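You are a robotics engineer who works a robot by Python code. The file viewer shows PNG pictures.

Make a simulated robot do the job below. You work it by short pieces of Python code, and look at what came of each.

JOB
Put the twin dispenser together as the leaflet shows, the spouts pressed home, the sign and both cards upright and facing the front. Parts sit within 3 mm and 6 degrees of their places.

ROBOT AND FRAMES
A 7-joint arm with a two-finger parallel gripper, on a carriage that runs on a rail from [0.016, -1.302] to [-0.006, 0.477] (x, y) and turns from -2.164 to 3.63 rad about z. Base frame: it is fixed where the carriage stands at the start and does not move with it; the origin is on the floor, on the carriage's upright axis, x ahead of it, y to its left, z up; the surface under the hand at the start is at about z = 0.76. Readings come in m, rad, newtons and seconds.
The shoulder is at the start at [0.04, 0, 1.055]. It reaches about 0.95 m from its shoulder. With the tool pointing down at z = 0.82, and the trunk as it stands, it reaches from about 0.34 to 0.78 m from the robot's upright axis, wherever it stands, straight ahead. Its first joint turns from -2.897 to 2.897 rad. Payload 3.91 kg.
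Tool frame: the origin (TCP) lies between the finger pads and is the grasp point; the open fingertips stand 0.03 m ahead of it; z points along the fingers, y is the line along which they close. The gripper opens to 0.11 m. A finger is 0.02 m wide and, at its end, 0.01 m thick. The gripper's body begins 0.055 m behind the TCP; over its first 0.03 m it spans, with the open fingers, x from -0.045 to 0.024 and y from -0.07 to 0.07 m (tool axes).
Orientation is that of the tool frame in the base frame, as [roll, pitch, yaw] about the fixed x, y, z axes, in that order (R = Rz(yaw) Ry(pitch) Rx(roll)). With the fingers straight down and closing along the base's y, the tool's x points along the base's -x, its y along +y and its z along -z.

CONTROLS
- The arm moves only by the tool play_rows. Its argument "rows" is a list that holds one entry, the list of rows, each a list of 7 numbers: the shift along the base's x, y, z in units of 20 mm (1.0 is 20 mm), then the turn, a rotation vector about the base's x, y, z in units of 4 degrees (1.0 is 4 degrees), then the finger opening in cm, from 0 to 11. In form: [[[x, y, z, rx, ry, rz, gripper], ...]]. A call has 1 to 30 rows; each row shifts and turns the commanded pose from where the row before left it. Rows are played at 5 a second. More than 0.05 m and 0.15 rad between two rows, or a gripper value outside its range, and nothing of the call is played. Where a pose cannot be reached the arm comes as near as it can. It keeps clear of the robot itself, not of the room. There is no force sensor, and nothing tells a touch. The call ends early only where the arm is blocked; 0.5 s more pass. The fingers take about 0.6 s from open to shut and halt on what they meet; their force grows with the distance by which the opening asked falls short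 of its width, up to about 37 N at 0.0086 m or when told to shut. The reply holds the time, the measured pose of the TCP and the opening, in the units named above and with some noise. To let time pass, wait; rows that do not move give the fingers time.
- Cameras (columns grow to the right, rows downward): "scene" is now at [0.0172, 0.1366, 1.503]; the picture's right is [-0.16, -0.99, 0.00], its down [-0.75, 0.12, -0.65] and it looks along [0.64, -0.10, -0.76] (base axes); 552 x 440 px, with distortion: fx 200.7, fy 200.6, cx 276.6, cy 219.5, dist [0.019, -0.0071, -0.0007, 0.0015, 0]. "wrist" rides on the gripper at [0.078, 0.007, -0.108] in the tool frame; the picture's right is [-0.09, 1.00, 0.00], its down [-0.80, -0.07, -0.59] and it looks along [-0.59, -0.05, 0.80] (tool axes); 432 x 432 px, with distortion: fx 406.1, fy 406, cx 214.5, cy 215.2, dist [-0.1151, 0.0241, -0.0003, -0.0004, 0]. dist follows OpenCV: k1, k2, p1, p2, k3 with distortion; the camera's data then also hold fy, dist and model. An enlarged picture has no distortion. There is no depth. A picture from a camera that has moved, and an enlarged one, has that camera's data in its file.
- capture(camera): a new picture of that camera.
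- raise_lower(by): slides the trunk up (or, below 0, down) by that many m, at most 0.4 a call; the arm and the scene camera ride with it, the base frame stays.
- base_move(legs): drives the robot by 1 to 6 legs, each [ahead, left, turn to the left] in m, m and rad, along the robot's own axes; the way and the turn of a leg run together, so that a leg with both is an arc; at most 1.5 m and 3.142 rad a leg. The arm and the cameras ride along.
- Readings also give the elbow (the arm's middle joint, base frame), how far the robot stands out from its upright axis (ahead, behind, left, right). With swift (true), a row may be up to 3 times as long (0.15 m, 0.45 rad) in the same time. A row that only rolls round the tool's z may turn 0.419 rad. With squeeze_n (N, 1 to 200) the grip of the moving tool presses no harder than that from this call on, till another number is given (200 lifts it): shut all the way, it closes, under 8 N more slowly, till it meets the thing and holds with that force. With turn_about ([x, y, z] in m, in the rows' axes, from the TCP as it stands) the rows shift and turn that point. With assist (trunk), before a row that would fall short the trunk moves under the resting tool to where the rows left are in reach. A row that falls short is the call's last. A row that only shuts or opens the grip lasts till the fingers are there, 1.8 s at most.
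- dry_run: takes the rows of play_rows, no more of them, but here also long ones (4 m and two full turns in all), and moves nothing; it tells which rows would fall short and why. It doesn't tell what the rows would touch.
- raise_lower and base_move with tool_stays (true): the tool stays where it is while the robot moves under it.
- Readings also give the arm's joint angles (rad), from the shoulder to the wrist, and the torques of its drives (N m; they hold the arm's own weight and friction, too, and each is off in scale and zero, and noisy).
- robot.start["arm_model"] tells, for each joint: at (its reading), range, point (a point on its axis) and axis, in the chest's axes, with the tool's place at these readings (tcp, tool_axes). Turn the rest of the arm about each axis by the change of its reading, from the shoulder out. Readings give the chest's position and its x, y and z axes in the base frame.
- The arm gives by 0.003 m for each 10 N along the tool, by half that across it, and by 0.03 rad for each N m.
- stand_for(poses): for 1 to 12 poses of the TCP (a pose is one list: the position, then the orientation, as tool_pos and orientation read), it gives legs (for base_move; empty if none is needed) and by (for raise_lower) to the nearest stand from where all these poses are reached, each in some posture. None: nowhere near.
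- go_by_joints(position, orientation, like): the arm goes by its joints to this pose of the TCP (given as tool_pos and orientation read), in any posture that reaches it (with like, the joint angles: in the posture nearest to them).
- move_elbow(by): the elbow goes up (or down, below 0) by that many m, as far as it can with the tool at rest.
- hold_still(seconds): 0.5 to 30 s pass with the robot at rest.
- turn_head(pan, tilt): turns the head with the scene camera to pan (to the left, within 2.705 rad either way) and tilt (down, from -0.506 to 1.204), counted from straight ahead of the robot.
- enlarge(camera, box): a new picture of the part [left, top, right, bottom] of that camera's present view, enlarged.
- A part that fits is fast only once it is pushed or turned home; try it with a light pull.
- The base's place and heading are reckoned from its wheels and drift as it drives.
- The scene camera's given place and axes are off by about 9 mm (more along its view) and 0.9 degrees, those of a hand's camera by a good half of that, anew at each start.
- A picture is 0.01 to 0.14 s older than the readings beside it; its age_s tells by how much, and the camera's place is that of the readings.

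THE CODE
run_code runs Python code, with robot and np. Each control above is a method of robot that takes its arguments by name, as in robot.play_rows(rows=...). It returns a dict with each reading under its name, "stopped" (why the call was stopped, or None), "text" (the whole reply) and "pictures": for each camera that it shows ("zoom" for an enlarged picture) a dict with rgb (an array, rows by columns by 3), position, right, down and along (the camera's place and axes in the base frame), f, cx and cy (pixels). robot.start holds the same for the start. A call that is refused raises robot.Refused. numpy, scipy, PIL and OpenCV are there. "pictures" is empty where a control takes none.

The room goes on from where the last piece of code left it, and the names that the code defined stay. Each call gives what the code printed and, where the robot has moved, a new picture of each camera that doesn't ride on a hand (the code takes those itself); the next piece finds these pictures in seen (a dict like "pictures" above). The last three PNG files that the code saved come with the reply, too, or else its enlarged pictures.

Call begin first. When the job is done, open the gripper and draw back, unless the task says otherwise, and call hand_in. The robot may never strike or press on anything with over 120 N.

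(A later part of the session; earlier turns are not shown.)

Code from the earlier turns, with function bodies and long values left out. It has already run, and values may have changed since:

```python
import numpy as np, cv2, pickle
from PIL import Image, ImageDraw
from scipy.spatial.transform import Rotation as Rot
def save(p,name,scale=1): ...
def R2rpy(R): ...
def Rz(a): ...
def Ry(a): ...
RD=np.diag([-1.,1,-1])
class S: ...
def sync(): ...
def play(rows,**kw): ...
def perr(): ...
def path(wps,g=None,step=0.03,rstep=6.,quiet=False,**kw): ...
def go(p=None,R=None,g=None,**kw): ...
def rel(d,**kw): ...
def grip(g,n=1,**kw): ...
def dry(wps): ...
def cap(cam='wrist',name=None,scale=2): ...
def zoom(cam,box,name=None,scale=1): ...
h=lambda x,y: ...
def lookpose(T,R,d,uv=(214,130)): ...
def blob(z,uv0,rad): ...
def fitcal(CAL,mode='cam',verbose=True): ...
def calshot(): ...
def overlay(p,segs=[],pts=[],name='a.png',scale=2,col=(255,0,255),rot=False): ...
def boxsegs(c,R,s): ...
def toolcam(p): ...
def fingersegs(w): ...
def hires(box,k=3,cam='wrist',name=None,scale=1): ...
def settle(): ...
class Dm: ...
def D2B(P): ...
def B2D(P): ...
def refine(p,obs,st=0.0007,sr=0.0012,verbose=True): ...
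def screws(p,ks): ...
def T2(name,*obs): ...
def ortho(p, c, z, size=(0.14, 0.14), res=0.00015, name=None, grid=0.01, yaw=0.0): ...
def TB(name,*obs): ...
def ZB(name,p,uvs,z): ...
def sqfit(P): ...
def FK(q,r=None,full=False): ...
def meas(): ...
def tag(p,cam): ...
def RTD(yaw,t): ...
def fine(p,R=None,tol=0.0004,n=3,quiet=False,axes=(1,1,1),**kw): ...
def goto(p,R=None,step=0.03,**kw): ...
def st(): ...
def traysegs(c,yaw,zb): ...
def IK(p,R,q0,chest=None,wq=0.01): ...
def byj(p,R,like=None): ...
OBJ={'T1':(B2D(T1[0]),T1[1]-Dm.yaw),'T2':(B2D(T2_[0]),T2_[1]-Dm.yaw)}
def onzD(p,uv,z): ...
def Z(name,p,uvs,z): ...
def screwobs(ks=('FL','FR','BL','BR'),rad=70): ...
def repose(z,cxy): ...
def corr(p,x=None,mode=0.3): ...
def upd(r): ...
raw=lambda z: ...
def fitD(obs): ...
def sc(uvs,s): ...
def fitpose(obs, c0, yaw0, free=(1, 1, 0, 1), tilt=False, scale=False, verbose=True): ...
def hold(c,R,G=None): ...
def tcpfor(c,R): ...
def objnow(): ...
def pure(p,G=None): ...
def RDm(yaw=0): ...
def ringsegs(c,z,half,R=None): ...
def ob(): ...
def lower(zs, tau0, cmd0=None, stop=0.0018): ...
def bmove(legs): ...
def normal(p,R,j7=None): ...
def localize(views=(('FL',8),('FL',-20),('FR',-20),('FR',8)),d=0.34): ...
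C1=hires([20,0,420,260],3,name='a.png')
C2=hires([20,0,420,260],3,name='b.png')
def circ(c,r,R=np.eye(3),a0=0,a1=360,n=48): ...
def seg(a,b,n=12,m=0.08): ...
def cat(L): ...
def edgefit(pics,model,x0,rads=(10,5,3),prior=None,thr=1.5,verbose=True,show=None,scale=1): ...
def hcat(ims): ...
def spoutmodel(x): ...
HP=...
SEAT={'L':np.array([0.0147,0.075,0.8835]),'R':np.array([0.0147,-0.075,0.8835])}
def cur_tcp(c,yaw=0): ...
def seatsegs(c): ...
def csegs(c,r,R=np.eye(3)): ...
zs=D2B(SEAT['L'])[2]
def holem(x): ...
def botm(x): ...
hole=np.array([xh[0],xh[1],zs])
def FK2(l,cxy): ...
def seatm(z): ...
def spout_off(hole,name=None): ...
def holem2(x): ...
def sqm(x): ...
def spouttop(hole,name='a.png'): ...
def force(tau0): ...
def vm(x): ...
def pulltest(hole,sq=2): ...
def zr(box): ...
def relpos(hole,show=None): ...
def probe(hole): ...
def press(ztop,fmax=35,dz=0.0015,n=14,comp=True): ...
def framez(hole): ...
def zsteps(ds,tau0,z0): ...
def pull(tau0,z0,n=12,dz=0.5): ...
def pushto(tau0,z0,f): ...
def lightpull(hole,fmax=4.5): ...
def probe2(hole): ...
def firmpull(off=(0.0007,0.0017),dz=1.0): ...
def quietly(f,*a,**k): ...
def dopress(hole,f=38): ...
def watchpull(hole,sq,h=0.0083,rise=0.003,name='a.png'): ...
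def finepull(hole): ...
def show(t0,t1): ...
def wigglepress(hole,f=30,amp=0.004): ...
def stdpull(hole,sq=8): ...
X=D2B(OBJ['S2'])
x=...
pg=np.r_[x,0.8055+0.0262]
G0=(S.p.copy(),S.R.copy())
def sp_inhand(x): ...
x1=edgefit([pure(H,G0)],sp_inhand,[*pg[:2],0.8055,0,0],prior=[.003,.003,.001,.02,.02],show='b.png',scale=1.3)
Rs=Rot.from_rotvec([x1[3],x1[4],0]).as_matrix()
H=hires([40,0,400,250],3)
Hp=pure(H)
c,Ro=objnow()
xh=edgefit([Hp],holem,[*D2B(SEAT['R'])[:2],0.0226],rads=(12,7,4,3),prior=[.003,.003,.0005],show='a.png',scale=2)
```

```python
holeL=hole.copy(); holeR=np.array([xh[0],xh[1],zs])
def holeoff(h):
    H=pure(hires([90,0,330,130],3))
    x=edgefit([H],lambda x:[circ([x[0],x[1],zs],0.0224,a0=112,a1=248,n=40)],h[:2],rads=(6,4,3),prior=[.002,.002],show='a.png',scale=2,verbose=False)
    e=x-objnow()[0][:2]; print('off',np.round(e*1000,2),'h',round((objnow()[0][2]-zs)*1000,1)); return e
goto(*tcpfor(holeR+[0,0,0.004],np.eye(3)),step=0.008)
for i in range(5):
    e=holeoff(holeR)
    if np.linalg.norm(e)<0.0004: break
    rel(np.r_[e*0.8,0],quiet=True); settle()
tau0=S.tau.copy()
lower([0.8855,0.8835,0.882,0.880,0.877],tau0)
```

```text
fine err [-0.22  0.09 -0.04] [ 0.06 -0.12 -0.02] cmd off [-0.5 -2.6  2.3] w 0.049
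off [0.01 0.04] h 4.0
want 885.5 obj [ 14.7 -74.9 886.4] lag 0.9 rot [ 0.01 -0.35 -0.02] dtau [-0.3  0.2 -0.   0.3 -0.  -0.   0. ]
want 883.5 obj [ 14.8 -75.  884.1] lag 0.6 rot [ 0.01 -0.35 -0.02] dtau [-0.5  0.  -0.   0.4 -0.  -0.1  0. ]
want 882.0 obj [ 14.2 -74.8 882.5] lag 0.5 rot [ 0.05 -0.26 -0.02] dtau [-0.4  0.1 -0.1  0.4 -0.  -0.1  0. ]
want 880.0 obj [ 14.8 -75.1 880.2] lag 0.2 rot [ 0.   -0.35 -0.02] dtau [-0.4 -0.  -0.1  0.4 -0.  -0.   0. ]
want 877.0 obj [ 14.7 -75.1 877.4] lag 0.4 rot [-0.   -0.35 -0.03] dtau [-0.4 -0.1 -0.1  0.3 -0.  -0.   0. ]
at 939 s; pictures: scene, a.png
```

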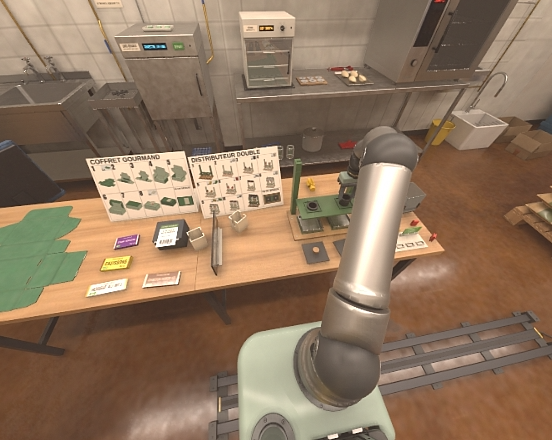

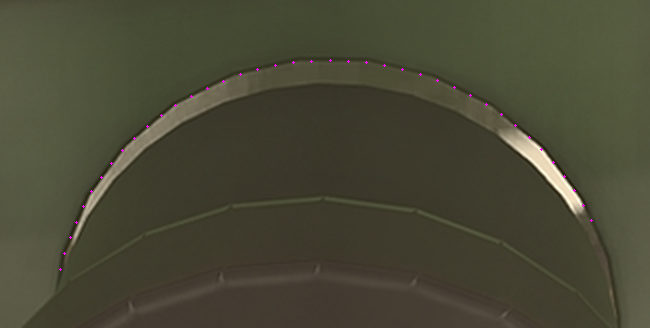

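```python
def tip(): return round(float(S.p[2]-0.03-zs)*1000,1)
def zlog(ds,tau0,until=None,comp=True):
    out=[]
    for d in ds:
        F=force(tau0); rel(np.r_[np.clip(F[:2]*0.0001,-0.0004,0.0004)*comp,d*0.001],quiet=True); F=force(tau0); out.append((tip(),round(float(F[2]),1)))
        if until and until(F): break
    print(out,'side',np.round(F[:2],1))
zlog([-3]*6,tau0)
zlog([-1]*14,tau0,until=lambda F:F[2]>4)
Ha=hires([90,40,330,160],3)
zlog([-1.5]*10,tau0,until=lambda F:F[2]>20); settle()
Hb=hires([90,40,330,160],3)
zlog([1.5]*10,tau0,until=lambda F:F[2]<3)
zlog([0.6]*10,tau0,until=lambda F:F[2]<-6)
Hc=hires([90,40,330,160],3); Image.fromarray(np.vstack([Ha['rgb'],Hb['rgb'],Hc['rgb']])).save('a.png')
```

```text
[(33.5, 1.4), (31.4, 0.9), (28.0, 0.1), (24.7, 0.7), (21.8, 0.1), (18.5, -0.2)] side [ 0.3 -0.4]
[(18.6, -0.5), (17.4, 0.3), (16.3, 0.1), (16.3, -0.3), (13.5, 0.5), (12.4, 1.1), (11.3, 0.2), (10.1, 0.3), (10.2, -0.4), (9.1, 0.5), (8.5, 0.5), (8.8, 5.6)] side [-2.1  0.7]
[(8.2, 6.3), (8.4, 11.3), (9.0, 12.3), (8.5, 15.1), (9.2, 18.9), (8.7, 20.9)] side [-1.7  1. ]
[(8.6, 16.9), (7.9, 12.6), (9.0, 10.9), (8.2, 6.5), (9.4, 5.7), (9.0, 1.1)] side [ 2.5 -0.8]
[(8.5, 0.6), (9.1, 0.8), (9.1, 0.3), (9.0, -3.1), (9.0, -2.1), (8.9, -5.6), (8.9, -5.2), (8.8, -8.6)] side [ 0.3 -0.3]
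at 956 s; pictures: scene, a.png
```

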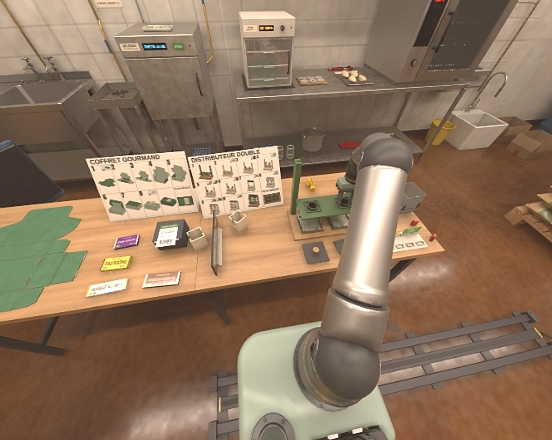

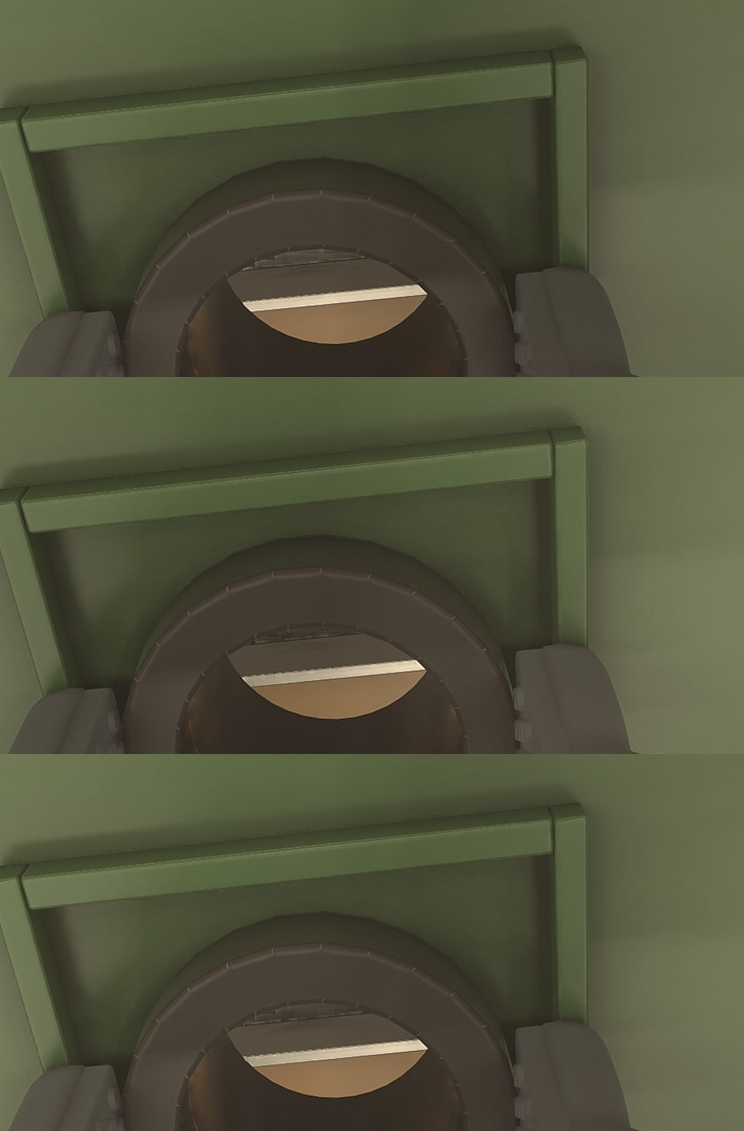

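```python
zlog([-0.6]*10,tau0,until=lambda F:F[2]>-0.5)
zlog([-1]*10,tau0,until=lambda F:F[2]>4)
zlog([0.6]*10,tau0,until=lambda F:F[2]<1.5)
grip(0.056); settle(); robot.hold_still(seconds=5); settle(); print(tip(),np.round(force(tau0),1))
grip(0.0,squeeze_n=8); print(tip(),np.round(force(tau0),1))
zlog([0.6]*12,tau0,until=lambda F:F[2]<-5 or tip()>12)
```

```text
[(11.9, 0.8)] side [-1.   0.2]
[(9.6, 0.4), (9.1, -0.5), (8.6, 1.9), (8.6, 1.8), (8.6, 4.7)] side [ 2.3 -0.9]
[(8.7, 4.8), (8.7, 1.9), (8.5, -0.2)] side [ 1.1 -0.7]
grip 0.0558
8.5 [ 0.3 -0.2  0.3]
grip 0.0498
8.5 [ 0.2 -0.3  0.4]
[(8.5, 0.3), (9.6, -0.6), (9.6, -0.0), (9.6, -0.5), (11.3, -0.7), (11.3, -0.0), (12.4, -0.4)] side [ 0.4 -0.4]
at 970 s; pictures: scene
```

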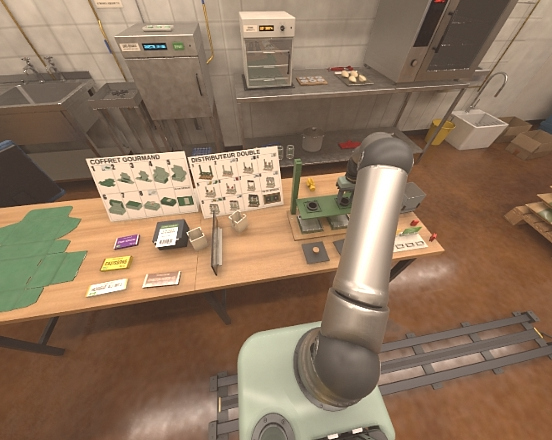

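```python
zlog([-1]*6,tau0,until=lambda F:F[2]>1.5 or tip()<9.2)
grip(0.056,squeeze_n=200); fine(np.r_[S.p[:2],zs+0.03+0.0097],axes=(0,0,1),n=4); grip(0.0)
def pushcheck(tau0,f=21,fp=2.5):
    zlog([-1.5]*14,tau0,until=lambda F:F[2]>f); settle()
    zlog([1.5]*14,tau0,until=lambda F:F[2]<4)
    t=tip(); zlog([0.5]*12,tau0,until=lambda F:F[2]<-fp or tip()>t+2); settle(); print(tip(),np.round(force(tau0),1))
    zlog([-0.5]*8,tau0,until=lambda F:F[2]>-0.5)
pushcheck(tau0)
grip(0.056); settle(); robot.hold_still(seconds=5); settle(); print(tip(),np.round(force(tau0),1))
grip(0.0,squeeze_n=8); print(tip(),np.round(force(tau0),1))
t=tip(); zlog([0.5]*12,tau0,until=lambda F:F[2]<-2.5 or tip()>t+2); settle(); print(tip(),np.round(force(tau0),1))
zlog([-0.5]*8,tau0,until=lambda F:F[2]>-0.5)
```

```text
[(11.2, 0.3), (9.6, -0.2), (8.5, 0.2)] side [ 0.3 -0.3]
grip 0.0563
fine err [-0.04  0.02 -0.05] [ 0.06  0.07 -0.07] cmd off [ 0.6 -3.4  2.3] w 0.0563
grip 0.0489
[(10.4, 4.6), (10.0, 7.1), (10.7, 11.5), (10.2, 12.7), (10.9, 17.2), (9.8, 18.2), (10.4, 21.0)] side [-1.6  1.1]
[(10.4, 19.6), (10.4, 14.6), (10.2, 13.2), (11.1, 8.5), (10.4, 4.3), (10.3, 2.7)] side [ 2.  -0.9]
[(9.7, 2.0), (10.3, 2.6), (10.2, -0.2), (10.2, 0.5), (10.2, 0.5), (10.0, -6.0)] side [ 1.  -0.8]
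10.0 [ 0.  -0.3 -5.3]
[(10.7, -2.8), (10.7, -3.7), (10.7, -3.3), (10.8, 3.0)] side [-0.9  0.6]
grip 0.0557
9.1 [ 0.3 -0.3  0.2]
grip 0.0496
9.1 [ 0.3 -0.3  0.1]
[(9.1, 0.1), (9.0, -2.7)] side [ 1.1 -0.9]
9.0 [ 0.2 -0.4 -2.3]
[(8.9, -5.8), (9.1, 0.2)] side [-0.2 -0.2]
at 994 s; pictures: scene
```

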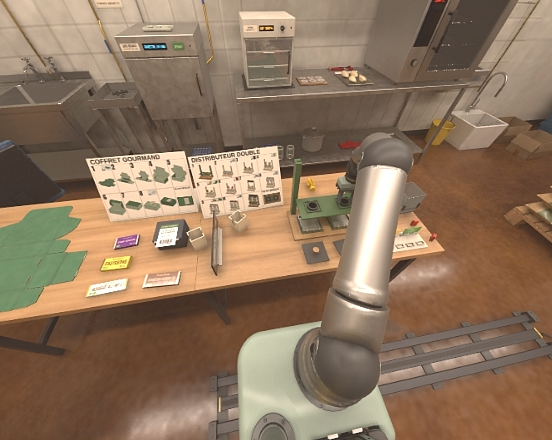

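```python
def finalpush(tau0):
    zlog([-1.5]*14,tau0,until=lambda F:F[2]>22); settle()
    zlog([1.2]*14,tau0,until=lambda F:F[2]<6.5)
    grip(0.058,squeeze_n=200); rel([0,0,0.02],quiet=True,step=0.008)
grip(0.056,squeeze_n=200); fine(np.r_[S.p[:2],zs+0.03+0.0099],axes=(0,0,1),n=4); grip(0.0)
finalpush(tau0)
rel([0,0,0.02],quiet=True); grip(0.062)
go(np.r_[holeL[:2],0.96],RD,quiet=True); go(np.r_[holeL[:2]-[0.0003,0.0003],zs+0.03+0.016],RD,quiet=True,step=0.006)
goto(np.r_[holeL[:2]-[0.0003,0.0003],zs+0.03+0.0101],RD,step=0.002,n=4); settle()
tau0=S.tau.copy(); grip(0.0,squeeze_n=200); print(tip(),np.round(force(tau0),1))
pushcheck(tau0)
```

```text
grip 0.0558
fine err [ 0.73  0.67 -0.27] [ 0.09 -0.06  0.19] cmd off [-0.2 -2.6  2. ] w 0.0558
grip 0.0489
[(9.7, 3.2), (9.4, 7.2), (8.9, 9.1), (8.9, 10.3), (9.0, 15.3), (9.2, 19.2), (9.5, 22.7)] side [-4.3  1.3]
[(9.9, 17.3), (9.1, 14.4), (9.6, 12.8), (8.8, 8.6), (9.4, 9.5), (9.8, 4.8)] side [ 1.3 -0.6]
grip 0.0578
grip 0.0619
fine err [ 0.36 -0.07 -0.21] [ 0.06  0.19 -0.02] cmd off [-0.4 -2.4  1. ] w 0.0619
grip 0.0492
9.9 [ 0.3  0.2 -0.4]
[(8.9, 3.1), (9.6, 7.6), (9.7, 9.7), (8.9, 13.8), (9.5, 17.0), (9.0, 20.2), (9.2, 24.2)] side [-2.5 -1. ]
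[(10.0, 17.7), (9.4, 15.4), (9.2, 11.4), (9.1, 9.0), (9.5, 4.6), (9.5, 2.3)] side [ 3.1 -0.6]
[(9.4, 4.1), (9.3, 0.7), (9.5, 2.2), (9.4, -1.1), (9.4, 0.0), (9.2, -6.5)] side [0.9 0.1]
9.2 [-0.3  0.3 -5.8]
[(9.7, -6.1), (9.7, -6.4), (9.8, -3.3), (9.8, -4.1), (8.9, 2.5)] side [-1.1  0.6]
at 1023 s; pictures: scene
```

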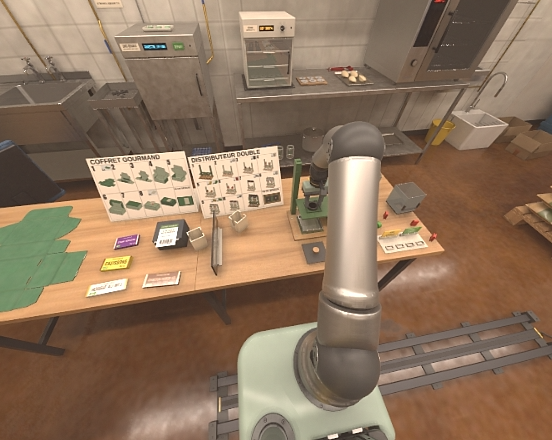

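```python
finalpush(tau0)
rel([0,0,0.03],quiet=True); grip(0.11)
OBJ['seatL']=B2D(holeL); OBJ['seatR']=B2D(holeR)
path([([0.56,0.1,1.0],RD),([0.50,0.45,1.03],RD)],quiet=True)
R=Ry(5)@RD; p=lookpose([0.57,0.58,0.82],R,0.27,(214,120)); print(p); go(p,R); settle()
C3=hires([40,0,400,260],3,name='a.png')
R=Rz(35)@Ry(-20)@RD; p=lookpose([0.56,0.59,0.82],R,0.27,(214,110)); print(p); go(p,R); settle()
C4=hires([40,0,400,260],3,name='b.png'); st()
```

```text
[(9.1, 5.4), (9.8, 9.3), (8.8, 11.6), (8.9, 15.8), (8.9, 17.8), (9.1, 21.9), (9.2, 23.7)] side [-2.1  0.8]
[(9.1, 22.6), (9.9, 17.4), (9.4, 16.0), (9.3, 12.7), (9.3, 10.4), (9.1, 8.6), (10.1, 6.4)] side [1.8 0.1]
grip 0.0579
grip 0.1098
[0.5541 0.582  0.9617]
at [0.5545 0.5844 0.9607] err mm [ 0.5  2.4 -1. ] deg [-0.07 -0.   -0.05] w 0.1098
[0.5021 0.5512 0.9459]
at [0.5032 0.5548 0.9443] err mm [ 1.1  3.6 -1.6] deg [0.11 0.15 0.08] w 0.1098
q [-0.56   0.642  0.141  1.794 -0.274  0.374  0.29 ] tau [  0.14 -20.35   1.51  -6.67  -0.03  -0.25   0.11] elbow [0.2539, 0.3342, 1.3846] chest [-0.0028, 0.1929, 1.1027]
at 1040 s; pictures: scene, a.png, b.png
```

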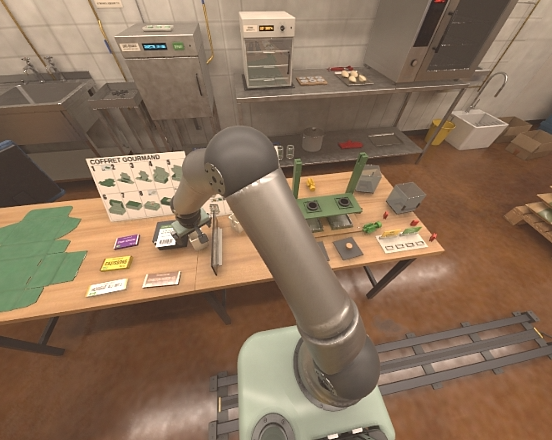

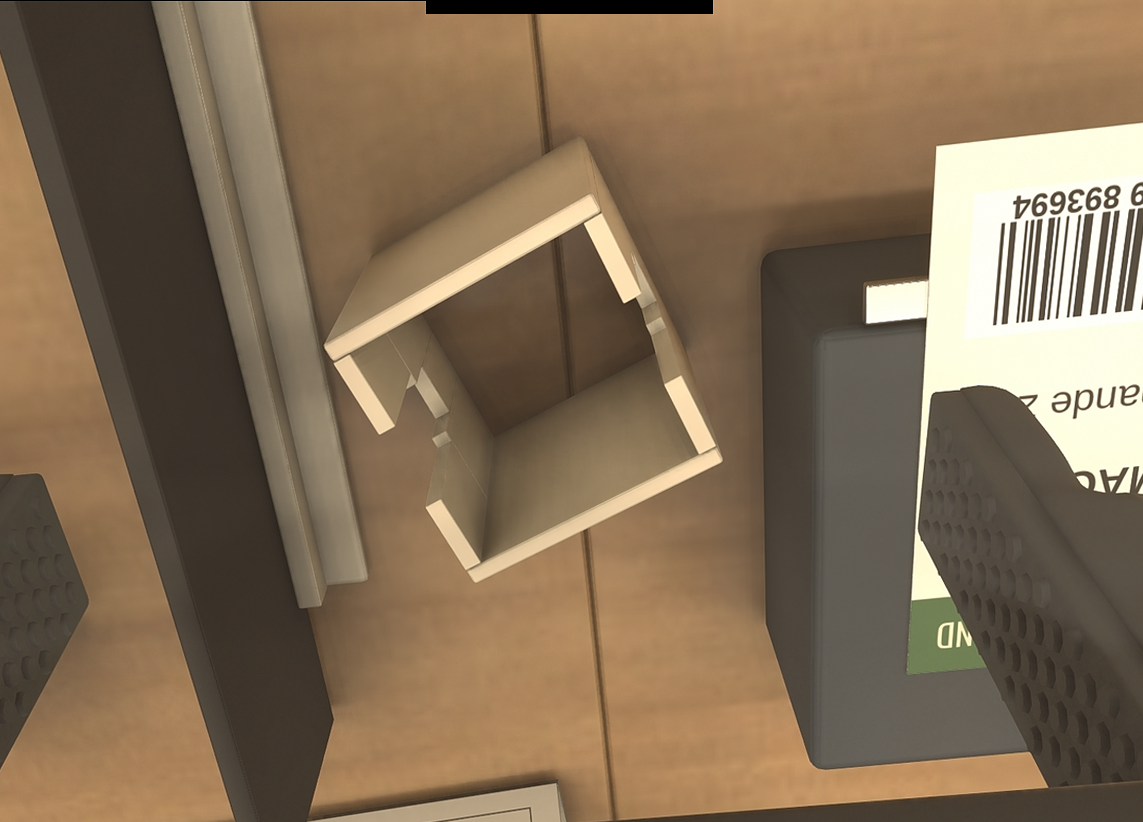

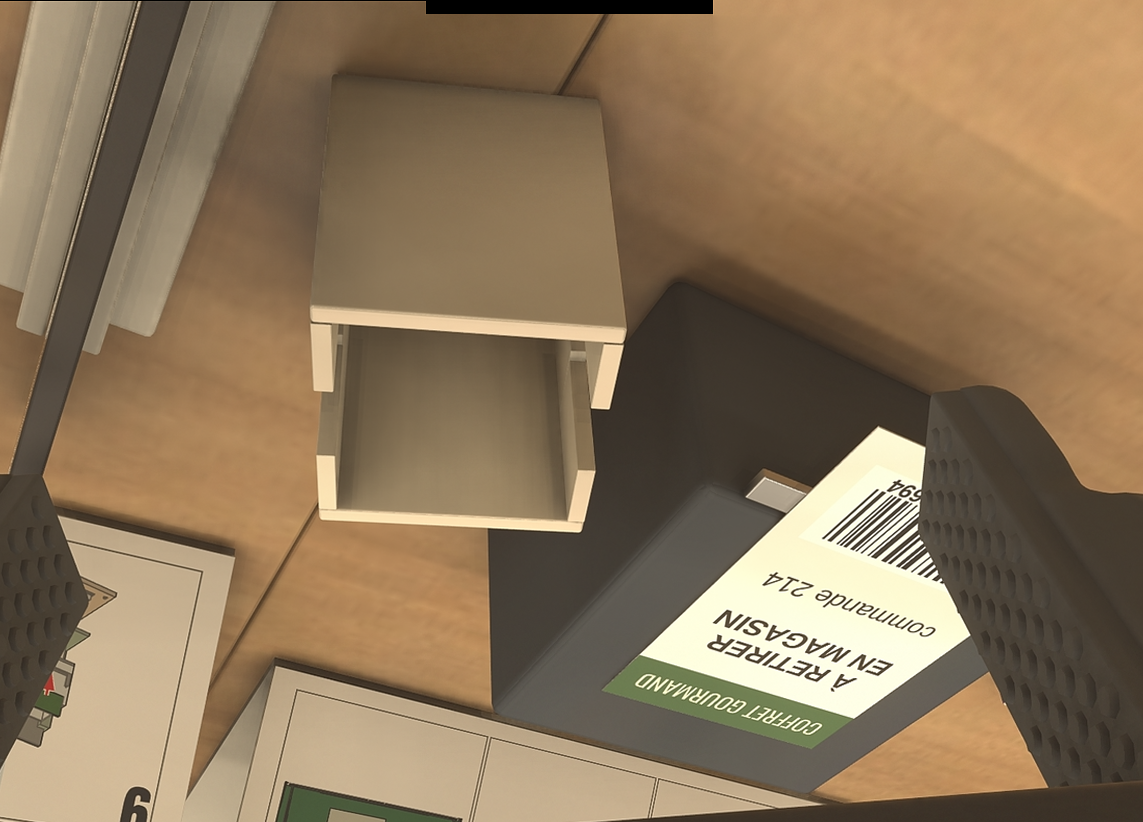

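```python
HP1=[TB('H1 '+n,(C3,u),(C4,v)) for n,u,v in (('a',(324,345),(311,306)),('b',(593,194),(627,328)),('c',(722,460),(582,532)),('d',(476,583),(319,519)))]
cH,yH=sqfit(np.array(HP1))
TB('printer top near',(C3,(818,338)),(C4,(706,486))); TB('printer bottom near',(C3,(765,256)),(C4,(677,280))); TB('printer top far',(C3,(815,768)),(C4,(520,748)))
def housem(x,parts='all'):
    # x: cx,cy,ztop,yaw(of slot axis); slots in the walls at local +-x
    R=Rz(x[3]); c=np.array(x[:3]); P=lambda a,b,h=0:c+R@[a,b,h]; o=x[4]; i=x[5]; s=0.009
    L=[]
    for g in(1,-1):
        L+=[seg(P(-o,g*o),P(o,g*o)),seg(P(-i,g*i),P(i,g*i))]
        for k in(1,-1): L+=[seg(P(k*o,g*s),P(k*o,g*i),5,0.15),seg(P(k*i,g*s),P(k*i,g*i),5,0.15)]
    return cat(L)
xH1=edgefit([C3,C4],lambda x:[housem(x)]*2,[*cH,yH-90,0.03,0.026],rads=(6,4,3),prior=[.002,.002,.002,1,.001,.001],show='a.png',scale=1.5)
xH2=edgefit([C1,C2],lambda x:[housem(x)]*2,[*np.mean(HP,0),41.6-90,0.03,0.026],rads=(6,4,3),prior=[.002,.002,.002,1,.001,.001],show='b.png',scale=1.5)
for X,p in((xH1,C3),(xH2,C1)):
    R=Rz(X[3]); print(X)
ZB('sign top',C3,[(0,70),(232,820)],0.85); ZB('sign top',C3,[(20,60),(255,820)],0.85); ZB('sign rear bottom',C3,[(333,718)],0.764)
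```

```text
H1 a [555.1 547.8 837. ] [[0.2, -0.2], [-0.3, 0.1]]
H1 b [532.3 602.6 836.6] [[0.3, -0.4], [-0.5, 0.2]]
H1 c [586.2 625.3 837.7] [[0.5, -0.6], [-0.6, 0.2]]
H1 d [610.3 570.8 836.5] [[-0.2, 0.2], [0.2, -0.1]]
centre [571.  586.6 836.9] yaw 22.98 sides [59.4 58.6 59.6 59.8]
printer top near [564.3 645.4 832.9] [[0.1, -0.1], [-0.2, 0.0]]
printer bottom near [564.3 646.3 760.7] [[0.8, -1.1], [-1.2, 0.4]]
printer top far [651.7 643.  856.8] [[4.5, -5.1], [-5.1, 2.3]]
fit [  0.5709   0.5864   0.837  -67.1291   0.0298   0.026 ] n 176 med mm 0.055 inl 1.0
fit [  0.6454   0.4042   0.8371 -48.3277   0.03     0.0261] n 176 med mm 0.057 inl 1.0
[  0.571    0.5864   0.837  -67.1291   0.0298   0.026 ]
[  0.6454   0.4042   0.8371 -48.3277   0.0299   0.0261]
sign top [[501.4, 505.8], [659.6, 507.7]]
sign top [[500.2, 509.6], [660.1, 513.0]]
sign rear bottom [[688.6, 513.5]]
at 1040 s; pictures: a.png, b.png
```

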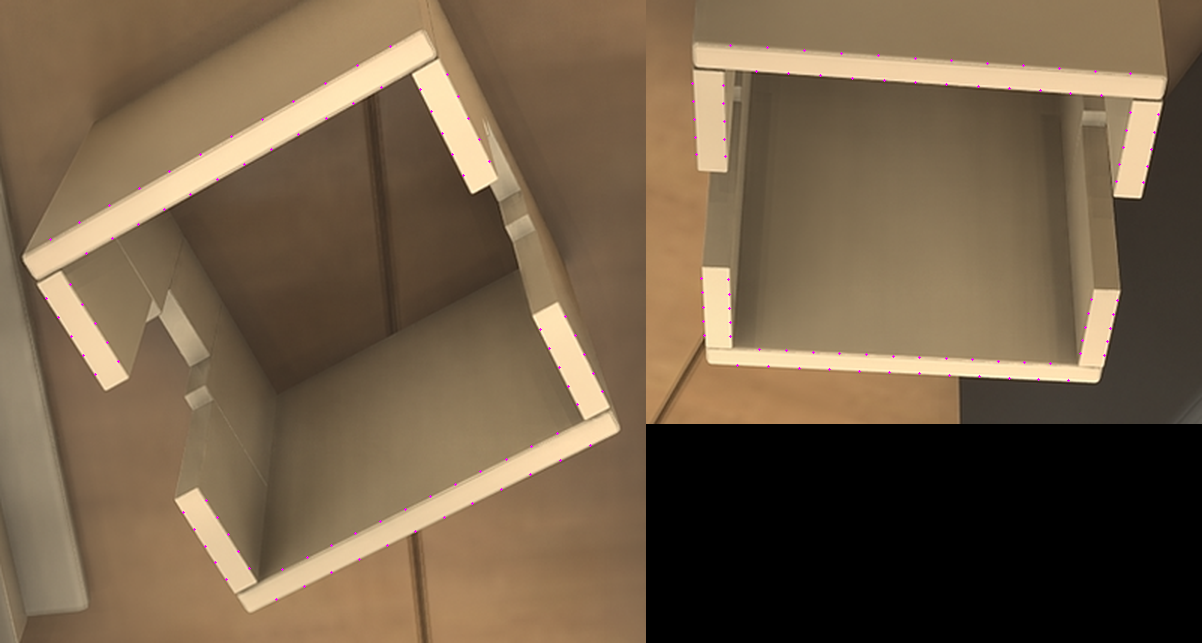

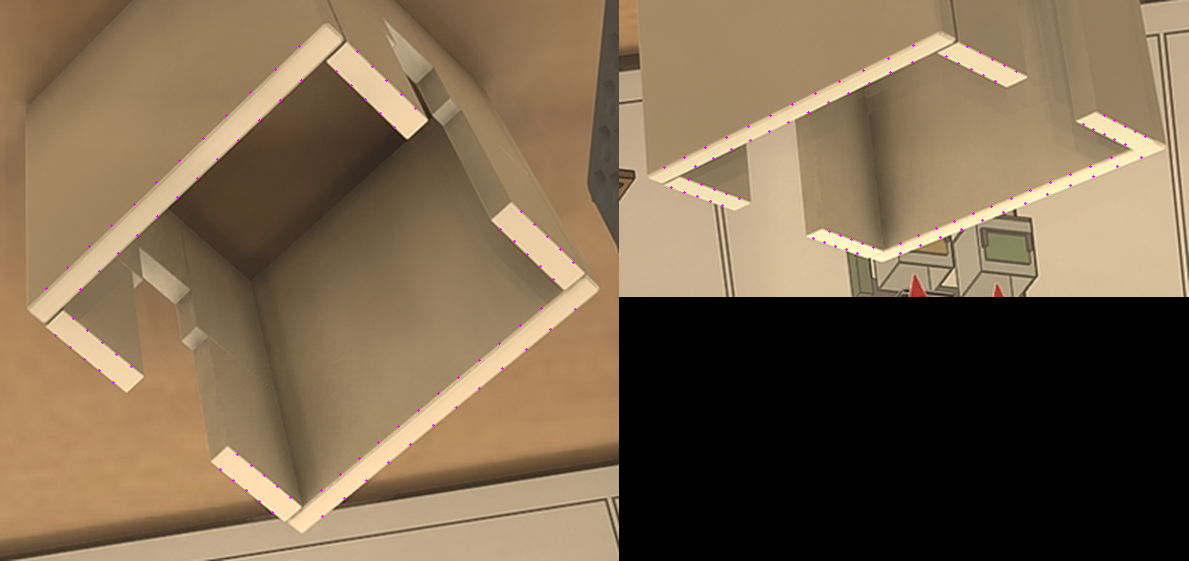

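```python
def pick_house(X):
    R=Rz(X[3])@RD; grip(0.08,squeeze_n=200)
    path([([X[0],X[1],0.97],R)],quiet=True); goto([X[0],X[1],0.885],R,n=2)
    H=hires([60,20,370,260],3)
    x=edgefit([H],lambda x:[housem([x[0],x[1],X[2],x[2],0.0299,0.026])],[X[0],X[1],X[3]],rads=(10,6,3),prior=[.002,.002,1],show='c.png')
    R=Rz(x[2])@RD; goto([x[0],x[1],X[2]+0.010],R,step=0.01,n=2)
    grip(0.0,squeeze_n=25); settle(); G0=(S.p.copy(),S.R.copy())
    rel([0,0,0.008],step=0.004,quiet=True); rel([0,0,0.09],step=0.02); settle(); print(S.w)
    H=pure(hires([40,0,390,260],3),G0)
    def m(y):
        Rr=Rot.from_rotvec([y[4],y[5],0]).as_matrix()@Rz(y[3]); P,T=housem([0,0,0,0,0.0299,0.026])
        k=P[:,0]<0.02; k&=(np.abs(P[:,1])<0.028)|(P[:,0]<-0.014)
        P,T=cat([(P[k],T[k]),seg([-0.03,-0.03,-0.0775],[-0.03,0.03,-0.0775],20),seg([-0.03,-0.03,-0.0775],[-0.03,-0.03,-0.03]),seg([-0.03,0.03,-0.0775],[-0.03,0.03,-0.03])])
        return [(P@Rr.T+y[:3],T@Rr.T)]
    y=edgefit([H],m,[x[0],x[1],X[2],x[2],0,0],rads=(12,7,4,3),prior=[.002,.002,.0007,1,.01,.01],show='a.png',scale=1.3)
    Rr=Rot.from_rotvec([y[4],y[5],0]).as_matrix()@Rz(y[3]); hold(y[:3]-Rr@[0,0,0.0775],Rr,G0); print(np.degrees(R2rpy(RD@S.Ro)))
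pick_house(xH1)
```

```text
grip 0.0796
fine err [0.08 0.58 0.59] [ 0.13 -0.04 -0.25] cmd off [ 0.6 -4.4  1.8] w 0.0796
fit [  0.5709   0.5875 -67.1446] n 88 med mm 0.04 inl 1.0
fine err [ 0.78 -0.14  0.17] [0.14 0.01 0.19] cmd off [ 0.4 -5.4  2.9] w 0.0796
grip 0.0592
at [0.5706 0.5876 0.9467] err mm [-0.8  5.5 -1.2] deg [ 0.15 -0.1   0.03] w 0.0591
0.0591
fit [  0.5706   0.5877   0.8366 -67.1937  -0.0029   0.0017] n 88 med mm 0.033 inl 0.91
in hand [-0.6 -0.6 88.7]
[-0.1921 -0.2536 -0.3238]
at 1054 s; pictures: scene, c.png, a.png
```

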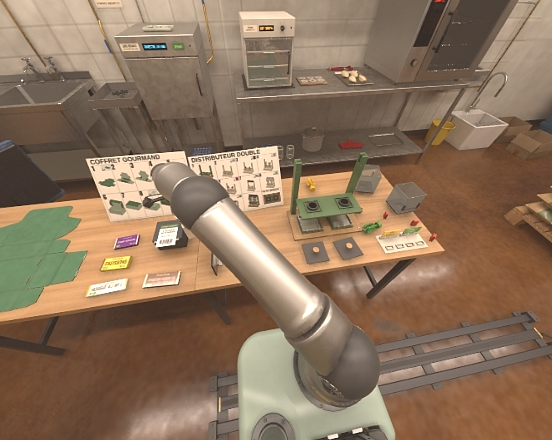

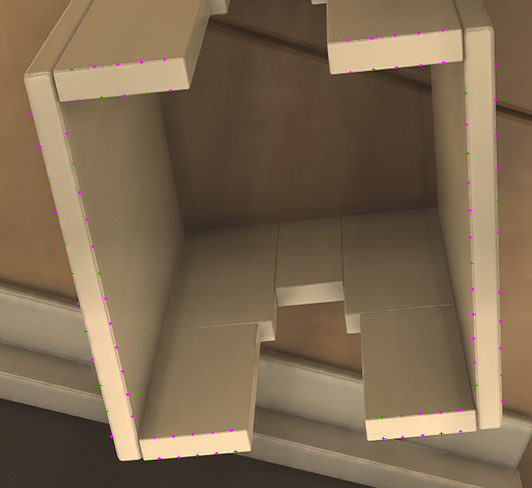

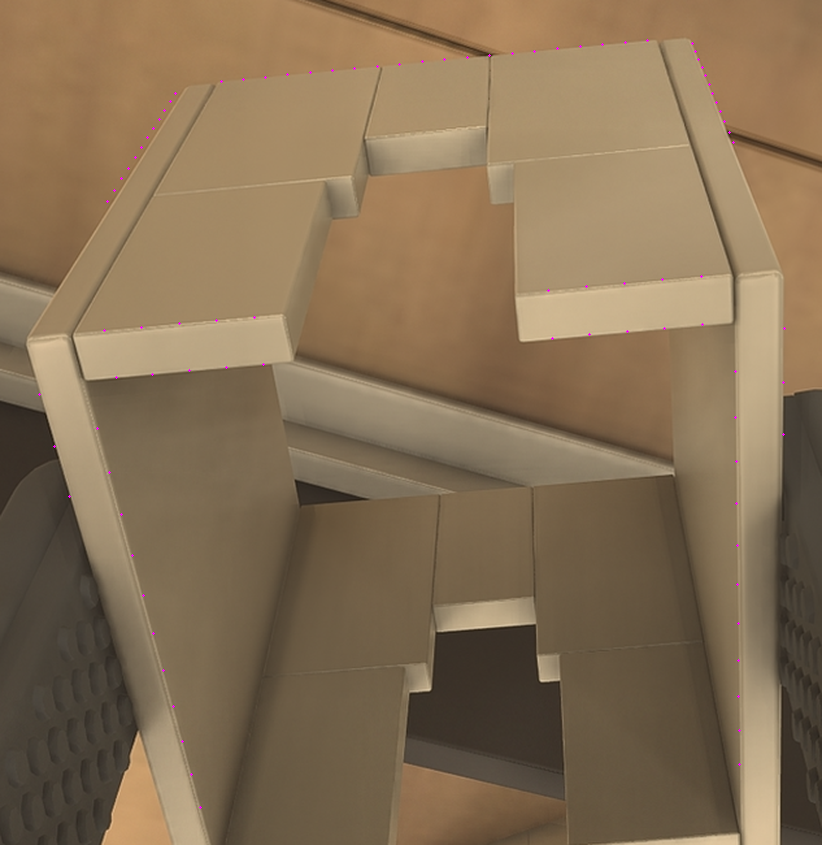

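```python
_fine=fine
def fine(p,R=None,**kw):
    _fine(p,R,**kw)
    if np.abs(S.cp-S.p).max()>0.0015 and kw.get('axes',(1,1,1))==(1,1,1): S.cp=S.p.copy()
ZS=0.8845   # shelf top in the present readings
def seatfit(c,show='a.png'):
    H=pure(hires([70,0,350,110],3))
    def m(x):
        R=Rz(x[2]); c0=np.array([x[0],x[1],ZS+0.006]); P=lambda a,b,h=0:c0+R@[a,b,h]; o=x[3]; i=o-0.004
        return [cat([seg(P(-o,-o,-0.006),P(-o,o,-0.006),20),seg(P(-i,-i),P(-i,i),20),seg(P(-o,-o),P(-0.022,-o),8),seg(P(-o,o),P(-0.022,o),8)])]
    return H,m
S.cp=S.p.copy()
tR=np.r_[D2B(OBJ['seatR'])[:2],ZS]; tL=np.r_[D2B(OBJ['seatL'])[:2],ZS]
path([(S.cp+[0,0,0.06],None),([0.52,0.40,1.03],RD),([0.53,0.1,1.04],RD),([0.58,-0.09,1.03],RD),tcpfor(tR+[0,0,0.03],RDm())],quiet=True)
goto(*tcpfor(tR+[0,0,0.016],RDm()),step=0.006)
H,m=seatfit(tR); c,Ro=objnow()
overlay(H,ringsegs(B2D(tR),ZS+0.006-Dm.o[2],(0.0345,0.0345))+ringsegs(B2D(tR),ZS+0.006-Dm.o[2],(0.0305,0.0305))+boxsegs(c+[0,0,0.039],Ro,[0.06,0.06,0.078]),name='a.png',scale=1.5); save(H,'b.png',1.5)
```

```text
fine err [-0.36  0.38  0.86] [ 0.33 -0.13  0.24] cmd off [-0.1 -0.3  0.6] w 0.0591
at 1065 s; pictures: scene, a.png, b.png
```

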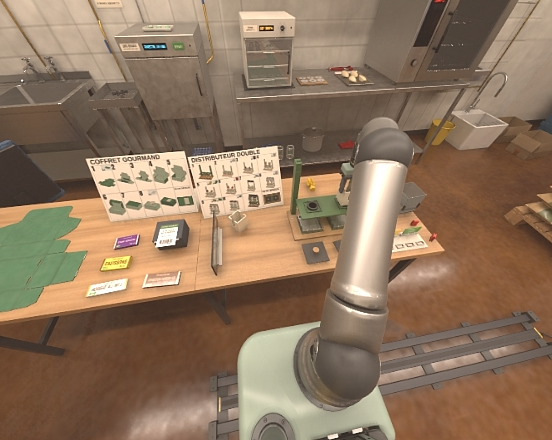

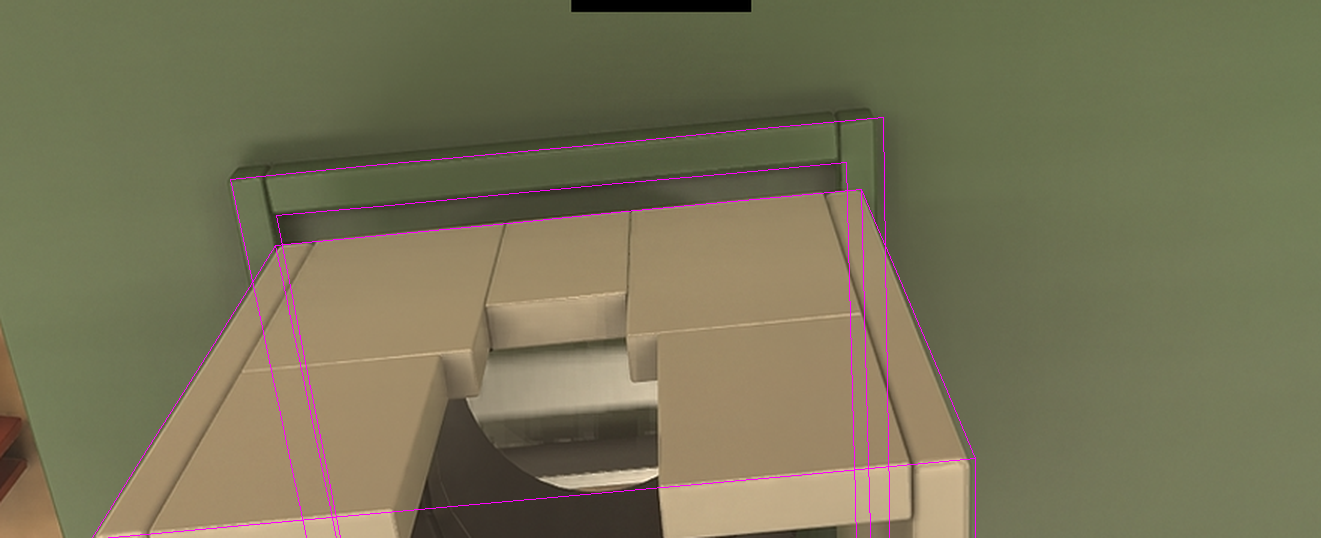

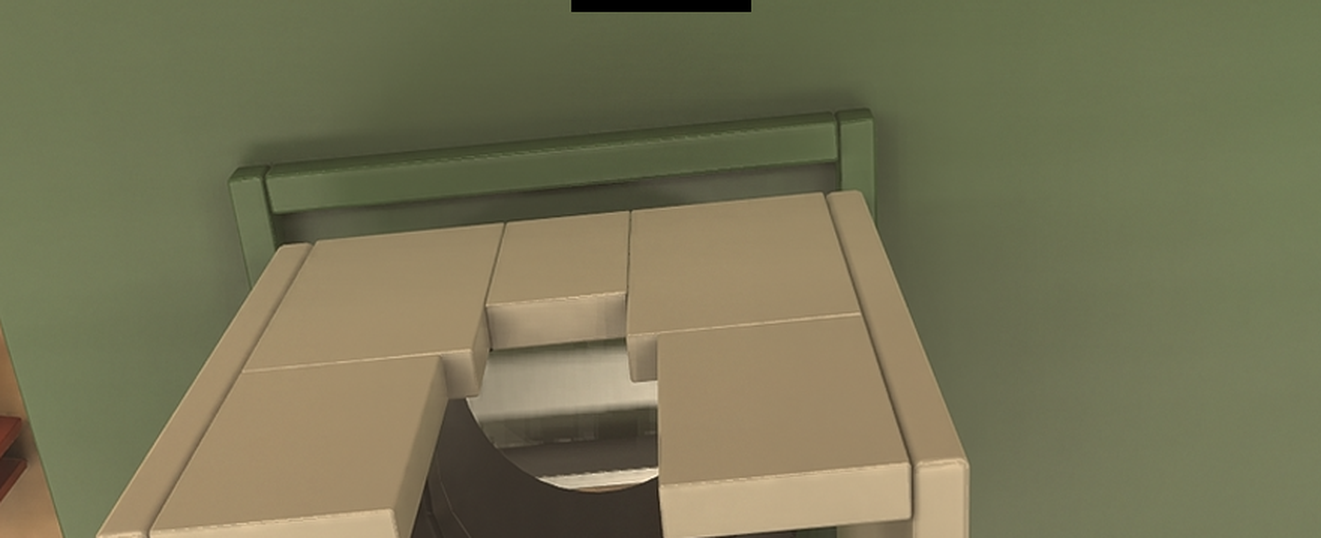

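```python
def house_off(t,show='a.png'):
    H=pure(hires([90,0,330,90],4)); c,Ro=objnow()
    def m(x):
        R=Rz(x[2]); c0=np.array([x[0],x[1],ZS+0.006]); P=lambda a,b,h=0:c0+R@[a,b,h]; o=x[3]; i=0.0305
        return [cat([seg(P(-i-0.004,-o,-0.006),P(-i-0.004,o,-0.006),14),seg(P(-i,-i),P(-i,i),20),seg(P(-0.0335,-o),P(-0.024,-o),10),seg(P(-0.0335,o),P(-0.024,o),10)])]
    x=edgefit([H],m,[*t[:2],Dm.yaw,0.0343],rads=(8,5,3),prior=[.002,.002,1,.0005],verbose=False)
    e=x[:2]-c[:2]; ey=x[2]-np.degrees(R2rpy(Ro)[2]); print('off',np.round(e*1000,2),'yaw',round(ey,2),'half',round(x[3]*1000,2),'h over curb',round((c[2]-ZS-0.006)*1000,1))
    overlay(H,[],m(x)[0][0],name=show,scale=1.2); return e,ey,x
tR[1]-=0.0006
goto(*tcpfor(tR+[0,0,0.0135],RDm()),step=0.006)
rel([0,0,-0.005],step=0.002,quiet=True); settle()
e,ey,x=house_off(tR)
```

```text
fine err [-0.22 -0.57  0.01] [ 0.11 -0.12  0.12] cmd off [ 0.  -0.8 -0.6] w 0.0591
off [ 0.73 -0.42] yaw 0.11 half 33.92 h over curb 0.8
at 1069 s; pictures: scene, a.png
```

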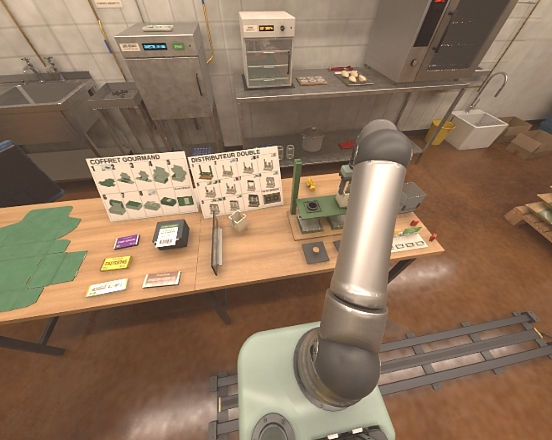

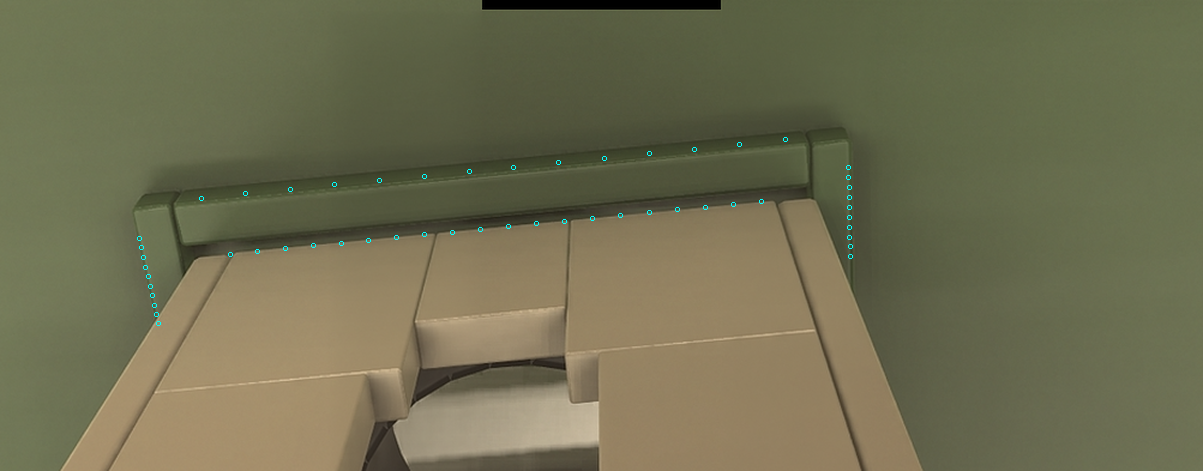

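```python
def oz(): return objnow()[0][2]
def seek(t,zin,zhome,tau0,ftouch=2.5,spiral=0.0007,maxn=40,verbose=True,axes=(1,1)):
    """lower onto xy target t; if it lands above zin, slide about with light pressure until it drops; then go on to zhome"""
    offs=[(0,0),(1,0),(0,0),(-1,0),(0,0),(0,1),(0,0),(0,-1),(1,-1),(1,1),(-1,1),(-1,-1),(-2,0),(0,2),(2,0),(0,-2)]
    offs=[np.array(o)*spiral*axes for o in offs]; k=0; log=[]; stuck=0
    for n in range(maxn):
        F=force(tau0); c=objnow()[0]; log.append((*np.round((c[:2]-t[:2])*1000,1).tolist(),round(float(c[2]-zhome)*1000,1),round(float(F[2]),1)))
        if c[2]<zin: break
        e=(t[:2]+offs[k]-c[:2])
        if F[2]>ftouch:
            stuck+=1
            if stuck>1 or np.linalg.norm(e)<0.0004: k=(k+1)%len(offs); stuck=0; e=(t[:2]+offs[k]-c[:2])
            rel(np.r_[np.clip(e,-0.0008,0.0008),0.0007 if F[2]>ftouch+2.5 else 0],quiet=True)
        else: rel(np.r_[np.clip(e*0.6,-0.0006,0.0006),-0.0007],quiet=True)
    if verbose: print(log)
    return objnow()[0][2]<zin
def seat(zhome,tau0,f=4,dz=0.0015,n=40):
    log=[]
    for i in range(n):
        F=force(tau0); h=oz()-zhome; log.append((round(float(h)*1000,1),*np.round(F).astype(int).tolist()))
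        if F[2]>f: break
        rel(np.r_[np.clip(F[:2]*0.00012*(np.abs(F[:2])>1.2),-0.0005,0.0005),-(dz if h<0.005 else max(dz,min(0.004,h-0.004)))],quiet=True)
    print(log); return oz()-zhome
t=objnow()[0]+[-0.0006,-0.0008,0]; tau0=S.tau.copy()
rel([-0.0006,-0.0008,0],quiet=True)
ok=seek(t,ZS+0.0035,ZS,tau0)
if ok: seat(ZS,tau0,dz=0.001)
hires([90,0,330,90],4,name='a.png',scale=1.2)
```

```text
[(0.7, -0.4, 6.8, 0.9), (0.4, 0.7, 6.7, 0.3), (0.4, -0.3, 5.4, 0.6), (0.2, -0.3, 4.9, 3.8), (0.3, -0.8, 5.6, 4.0), (-0.0, -1.0, 5.1, 3.8), (0.2, 0.0, 4.5, 3.9), (0.3, -0.2, 5.4, 3.6), (-0.1, 1.6, 5.9, 2.1), (-1.2, 1.3, 4.8, 4.3), (-0.5, 1.6, 5.9, 4.2), (-0.5, -1.2, 5.6, 4.0), (0.0, -0.2, 5.6, 4.0), (-0.2, 0.7, 5.6, 4.0), (-0.6, -0.2, 5.6, 4.2), (-0.2, -0.3, 5.1, 4.7), (-0.4, -0.7, 5.1, 4.6), (0.7, 0.3, 5.8, 5.2), (-0.1, -0.6, 5.2, 5.1), (0.2, -0.3, 5.1, 3.0), (1.8, -0.2, 5.4, 0.4), (1.6, 0.1, 4.1, 0.4), (1.4, 0.6, 4.7, 0.6), (1.4, 0.6, 4.6, 0.9), (0.3, -0.6, 2.8, 0.2)]
[(2.8, 2, 0, 0), (1.2, 0, 1, 1), (1.2, 0, 1, 2), (0.1, -1, 1, 1), (0.1, 0, 1, 2), (-1.0, -1, 1, 4)]
at 1081 s; pictures: scene, a.png
```

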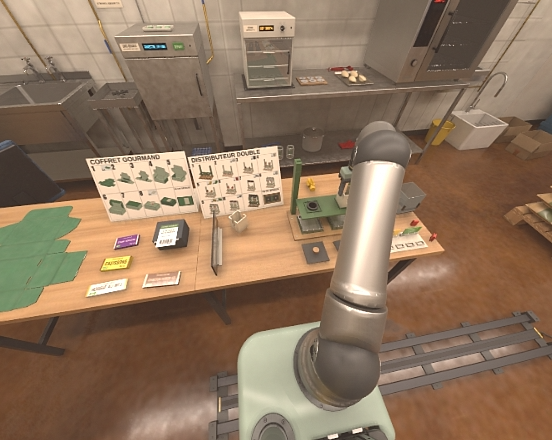

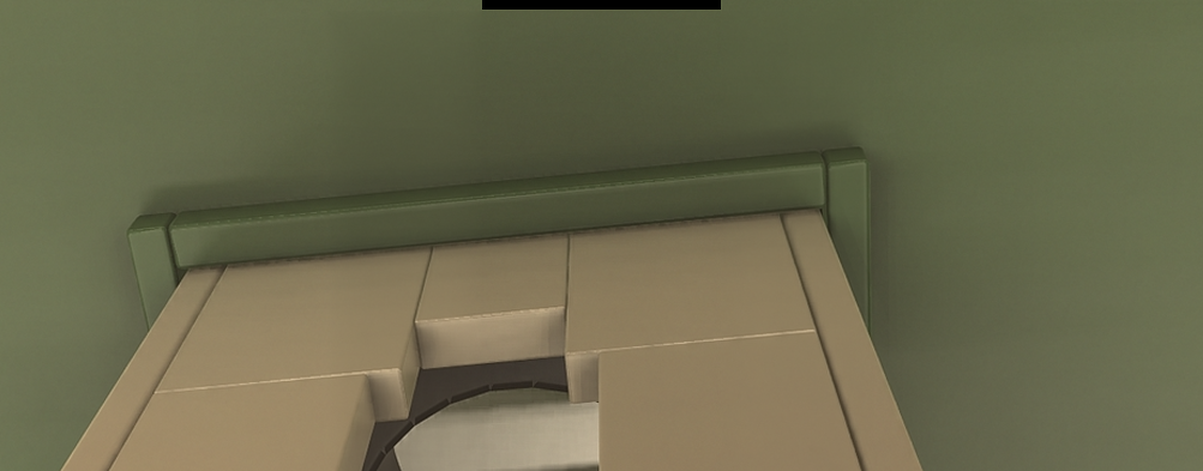

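```python
print(np.round(force(tau0),1)); rel([0,0,0.0005],quiet=True)
OBJ['HR']=B2D(objnow()[0]); print(OBJ['HR'])
grip(0.075,squeeze_n=200); rel([0,0,0.035],step=0.012,quiet=True); settle()
H=hires([60,20,370,260],3)
xR=edgefit([H],lambda x:[housem([x[0],x[1],x[2],x[3],0.0299,0.026])],[*D2B(OBJ['HR'])[:2],0.9615,Dm.yaw],rads=(12,6,3),prior=[.002,.002,.002,1],show='b.png'); print(B2D(xR[:3]))
rel([0,0,0.03],quiet=True); path([([0.55,0.0,1.04],RD),([0.55,0.3,1.02],RD)],quiet=True)
pick_house(xH2)
```

```text
[-1.   0.9  4.2]
[ 0.0143 -0.0756  0.8847]
grip 0.0752
fit [ 0.6105 -0.0899  0.9613  0.6806] n 88 med mm 0.039 inl 1.0
[ 0.0134 -0.0754  0.9619]
grip 0.0803
fine err [-0.14  0.42 -0.56] [-0.1   0.17  0.08] cmd off [-0.2 -1.4  0.7] w 0.0803
fit [  0.6449   0.4046 -48.2868] n 88 med mm 0.085 inl 0.97
fine err [-0.18  0.68 -0.4 ] [-0.02  0.12  0.01] cmd off [ 0.3  0.2 -1.8] w 0.0803
grip 0.0592
at [0.6447 0.4042 0.9443] err mm [-0.5 -0.6  1. ] deg [-0.16  0.   -0.07] w 0.0592
0.0592
fit [  0.6445   0.4027   0.836  -48.2727  -0.0011  -0.0053] n 88 med mm 0.053 inl 0.9
in hand [-0.6  0.1 87.5]
[0.2983 0.0034 0.1053]
at 1100 s; pictures: scene, b.png, c.png, a.png
```

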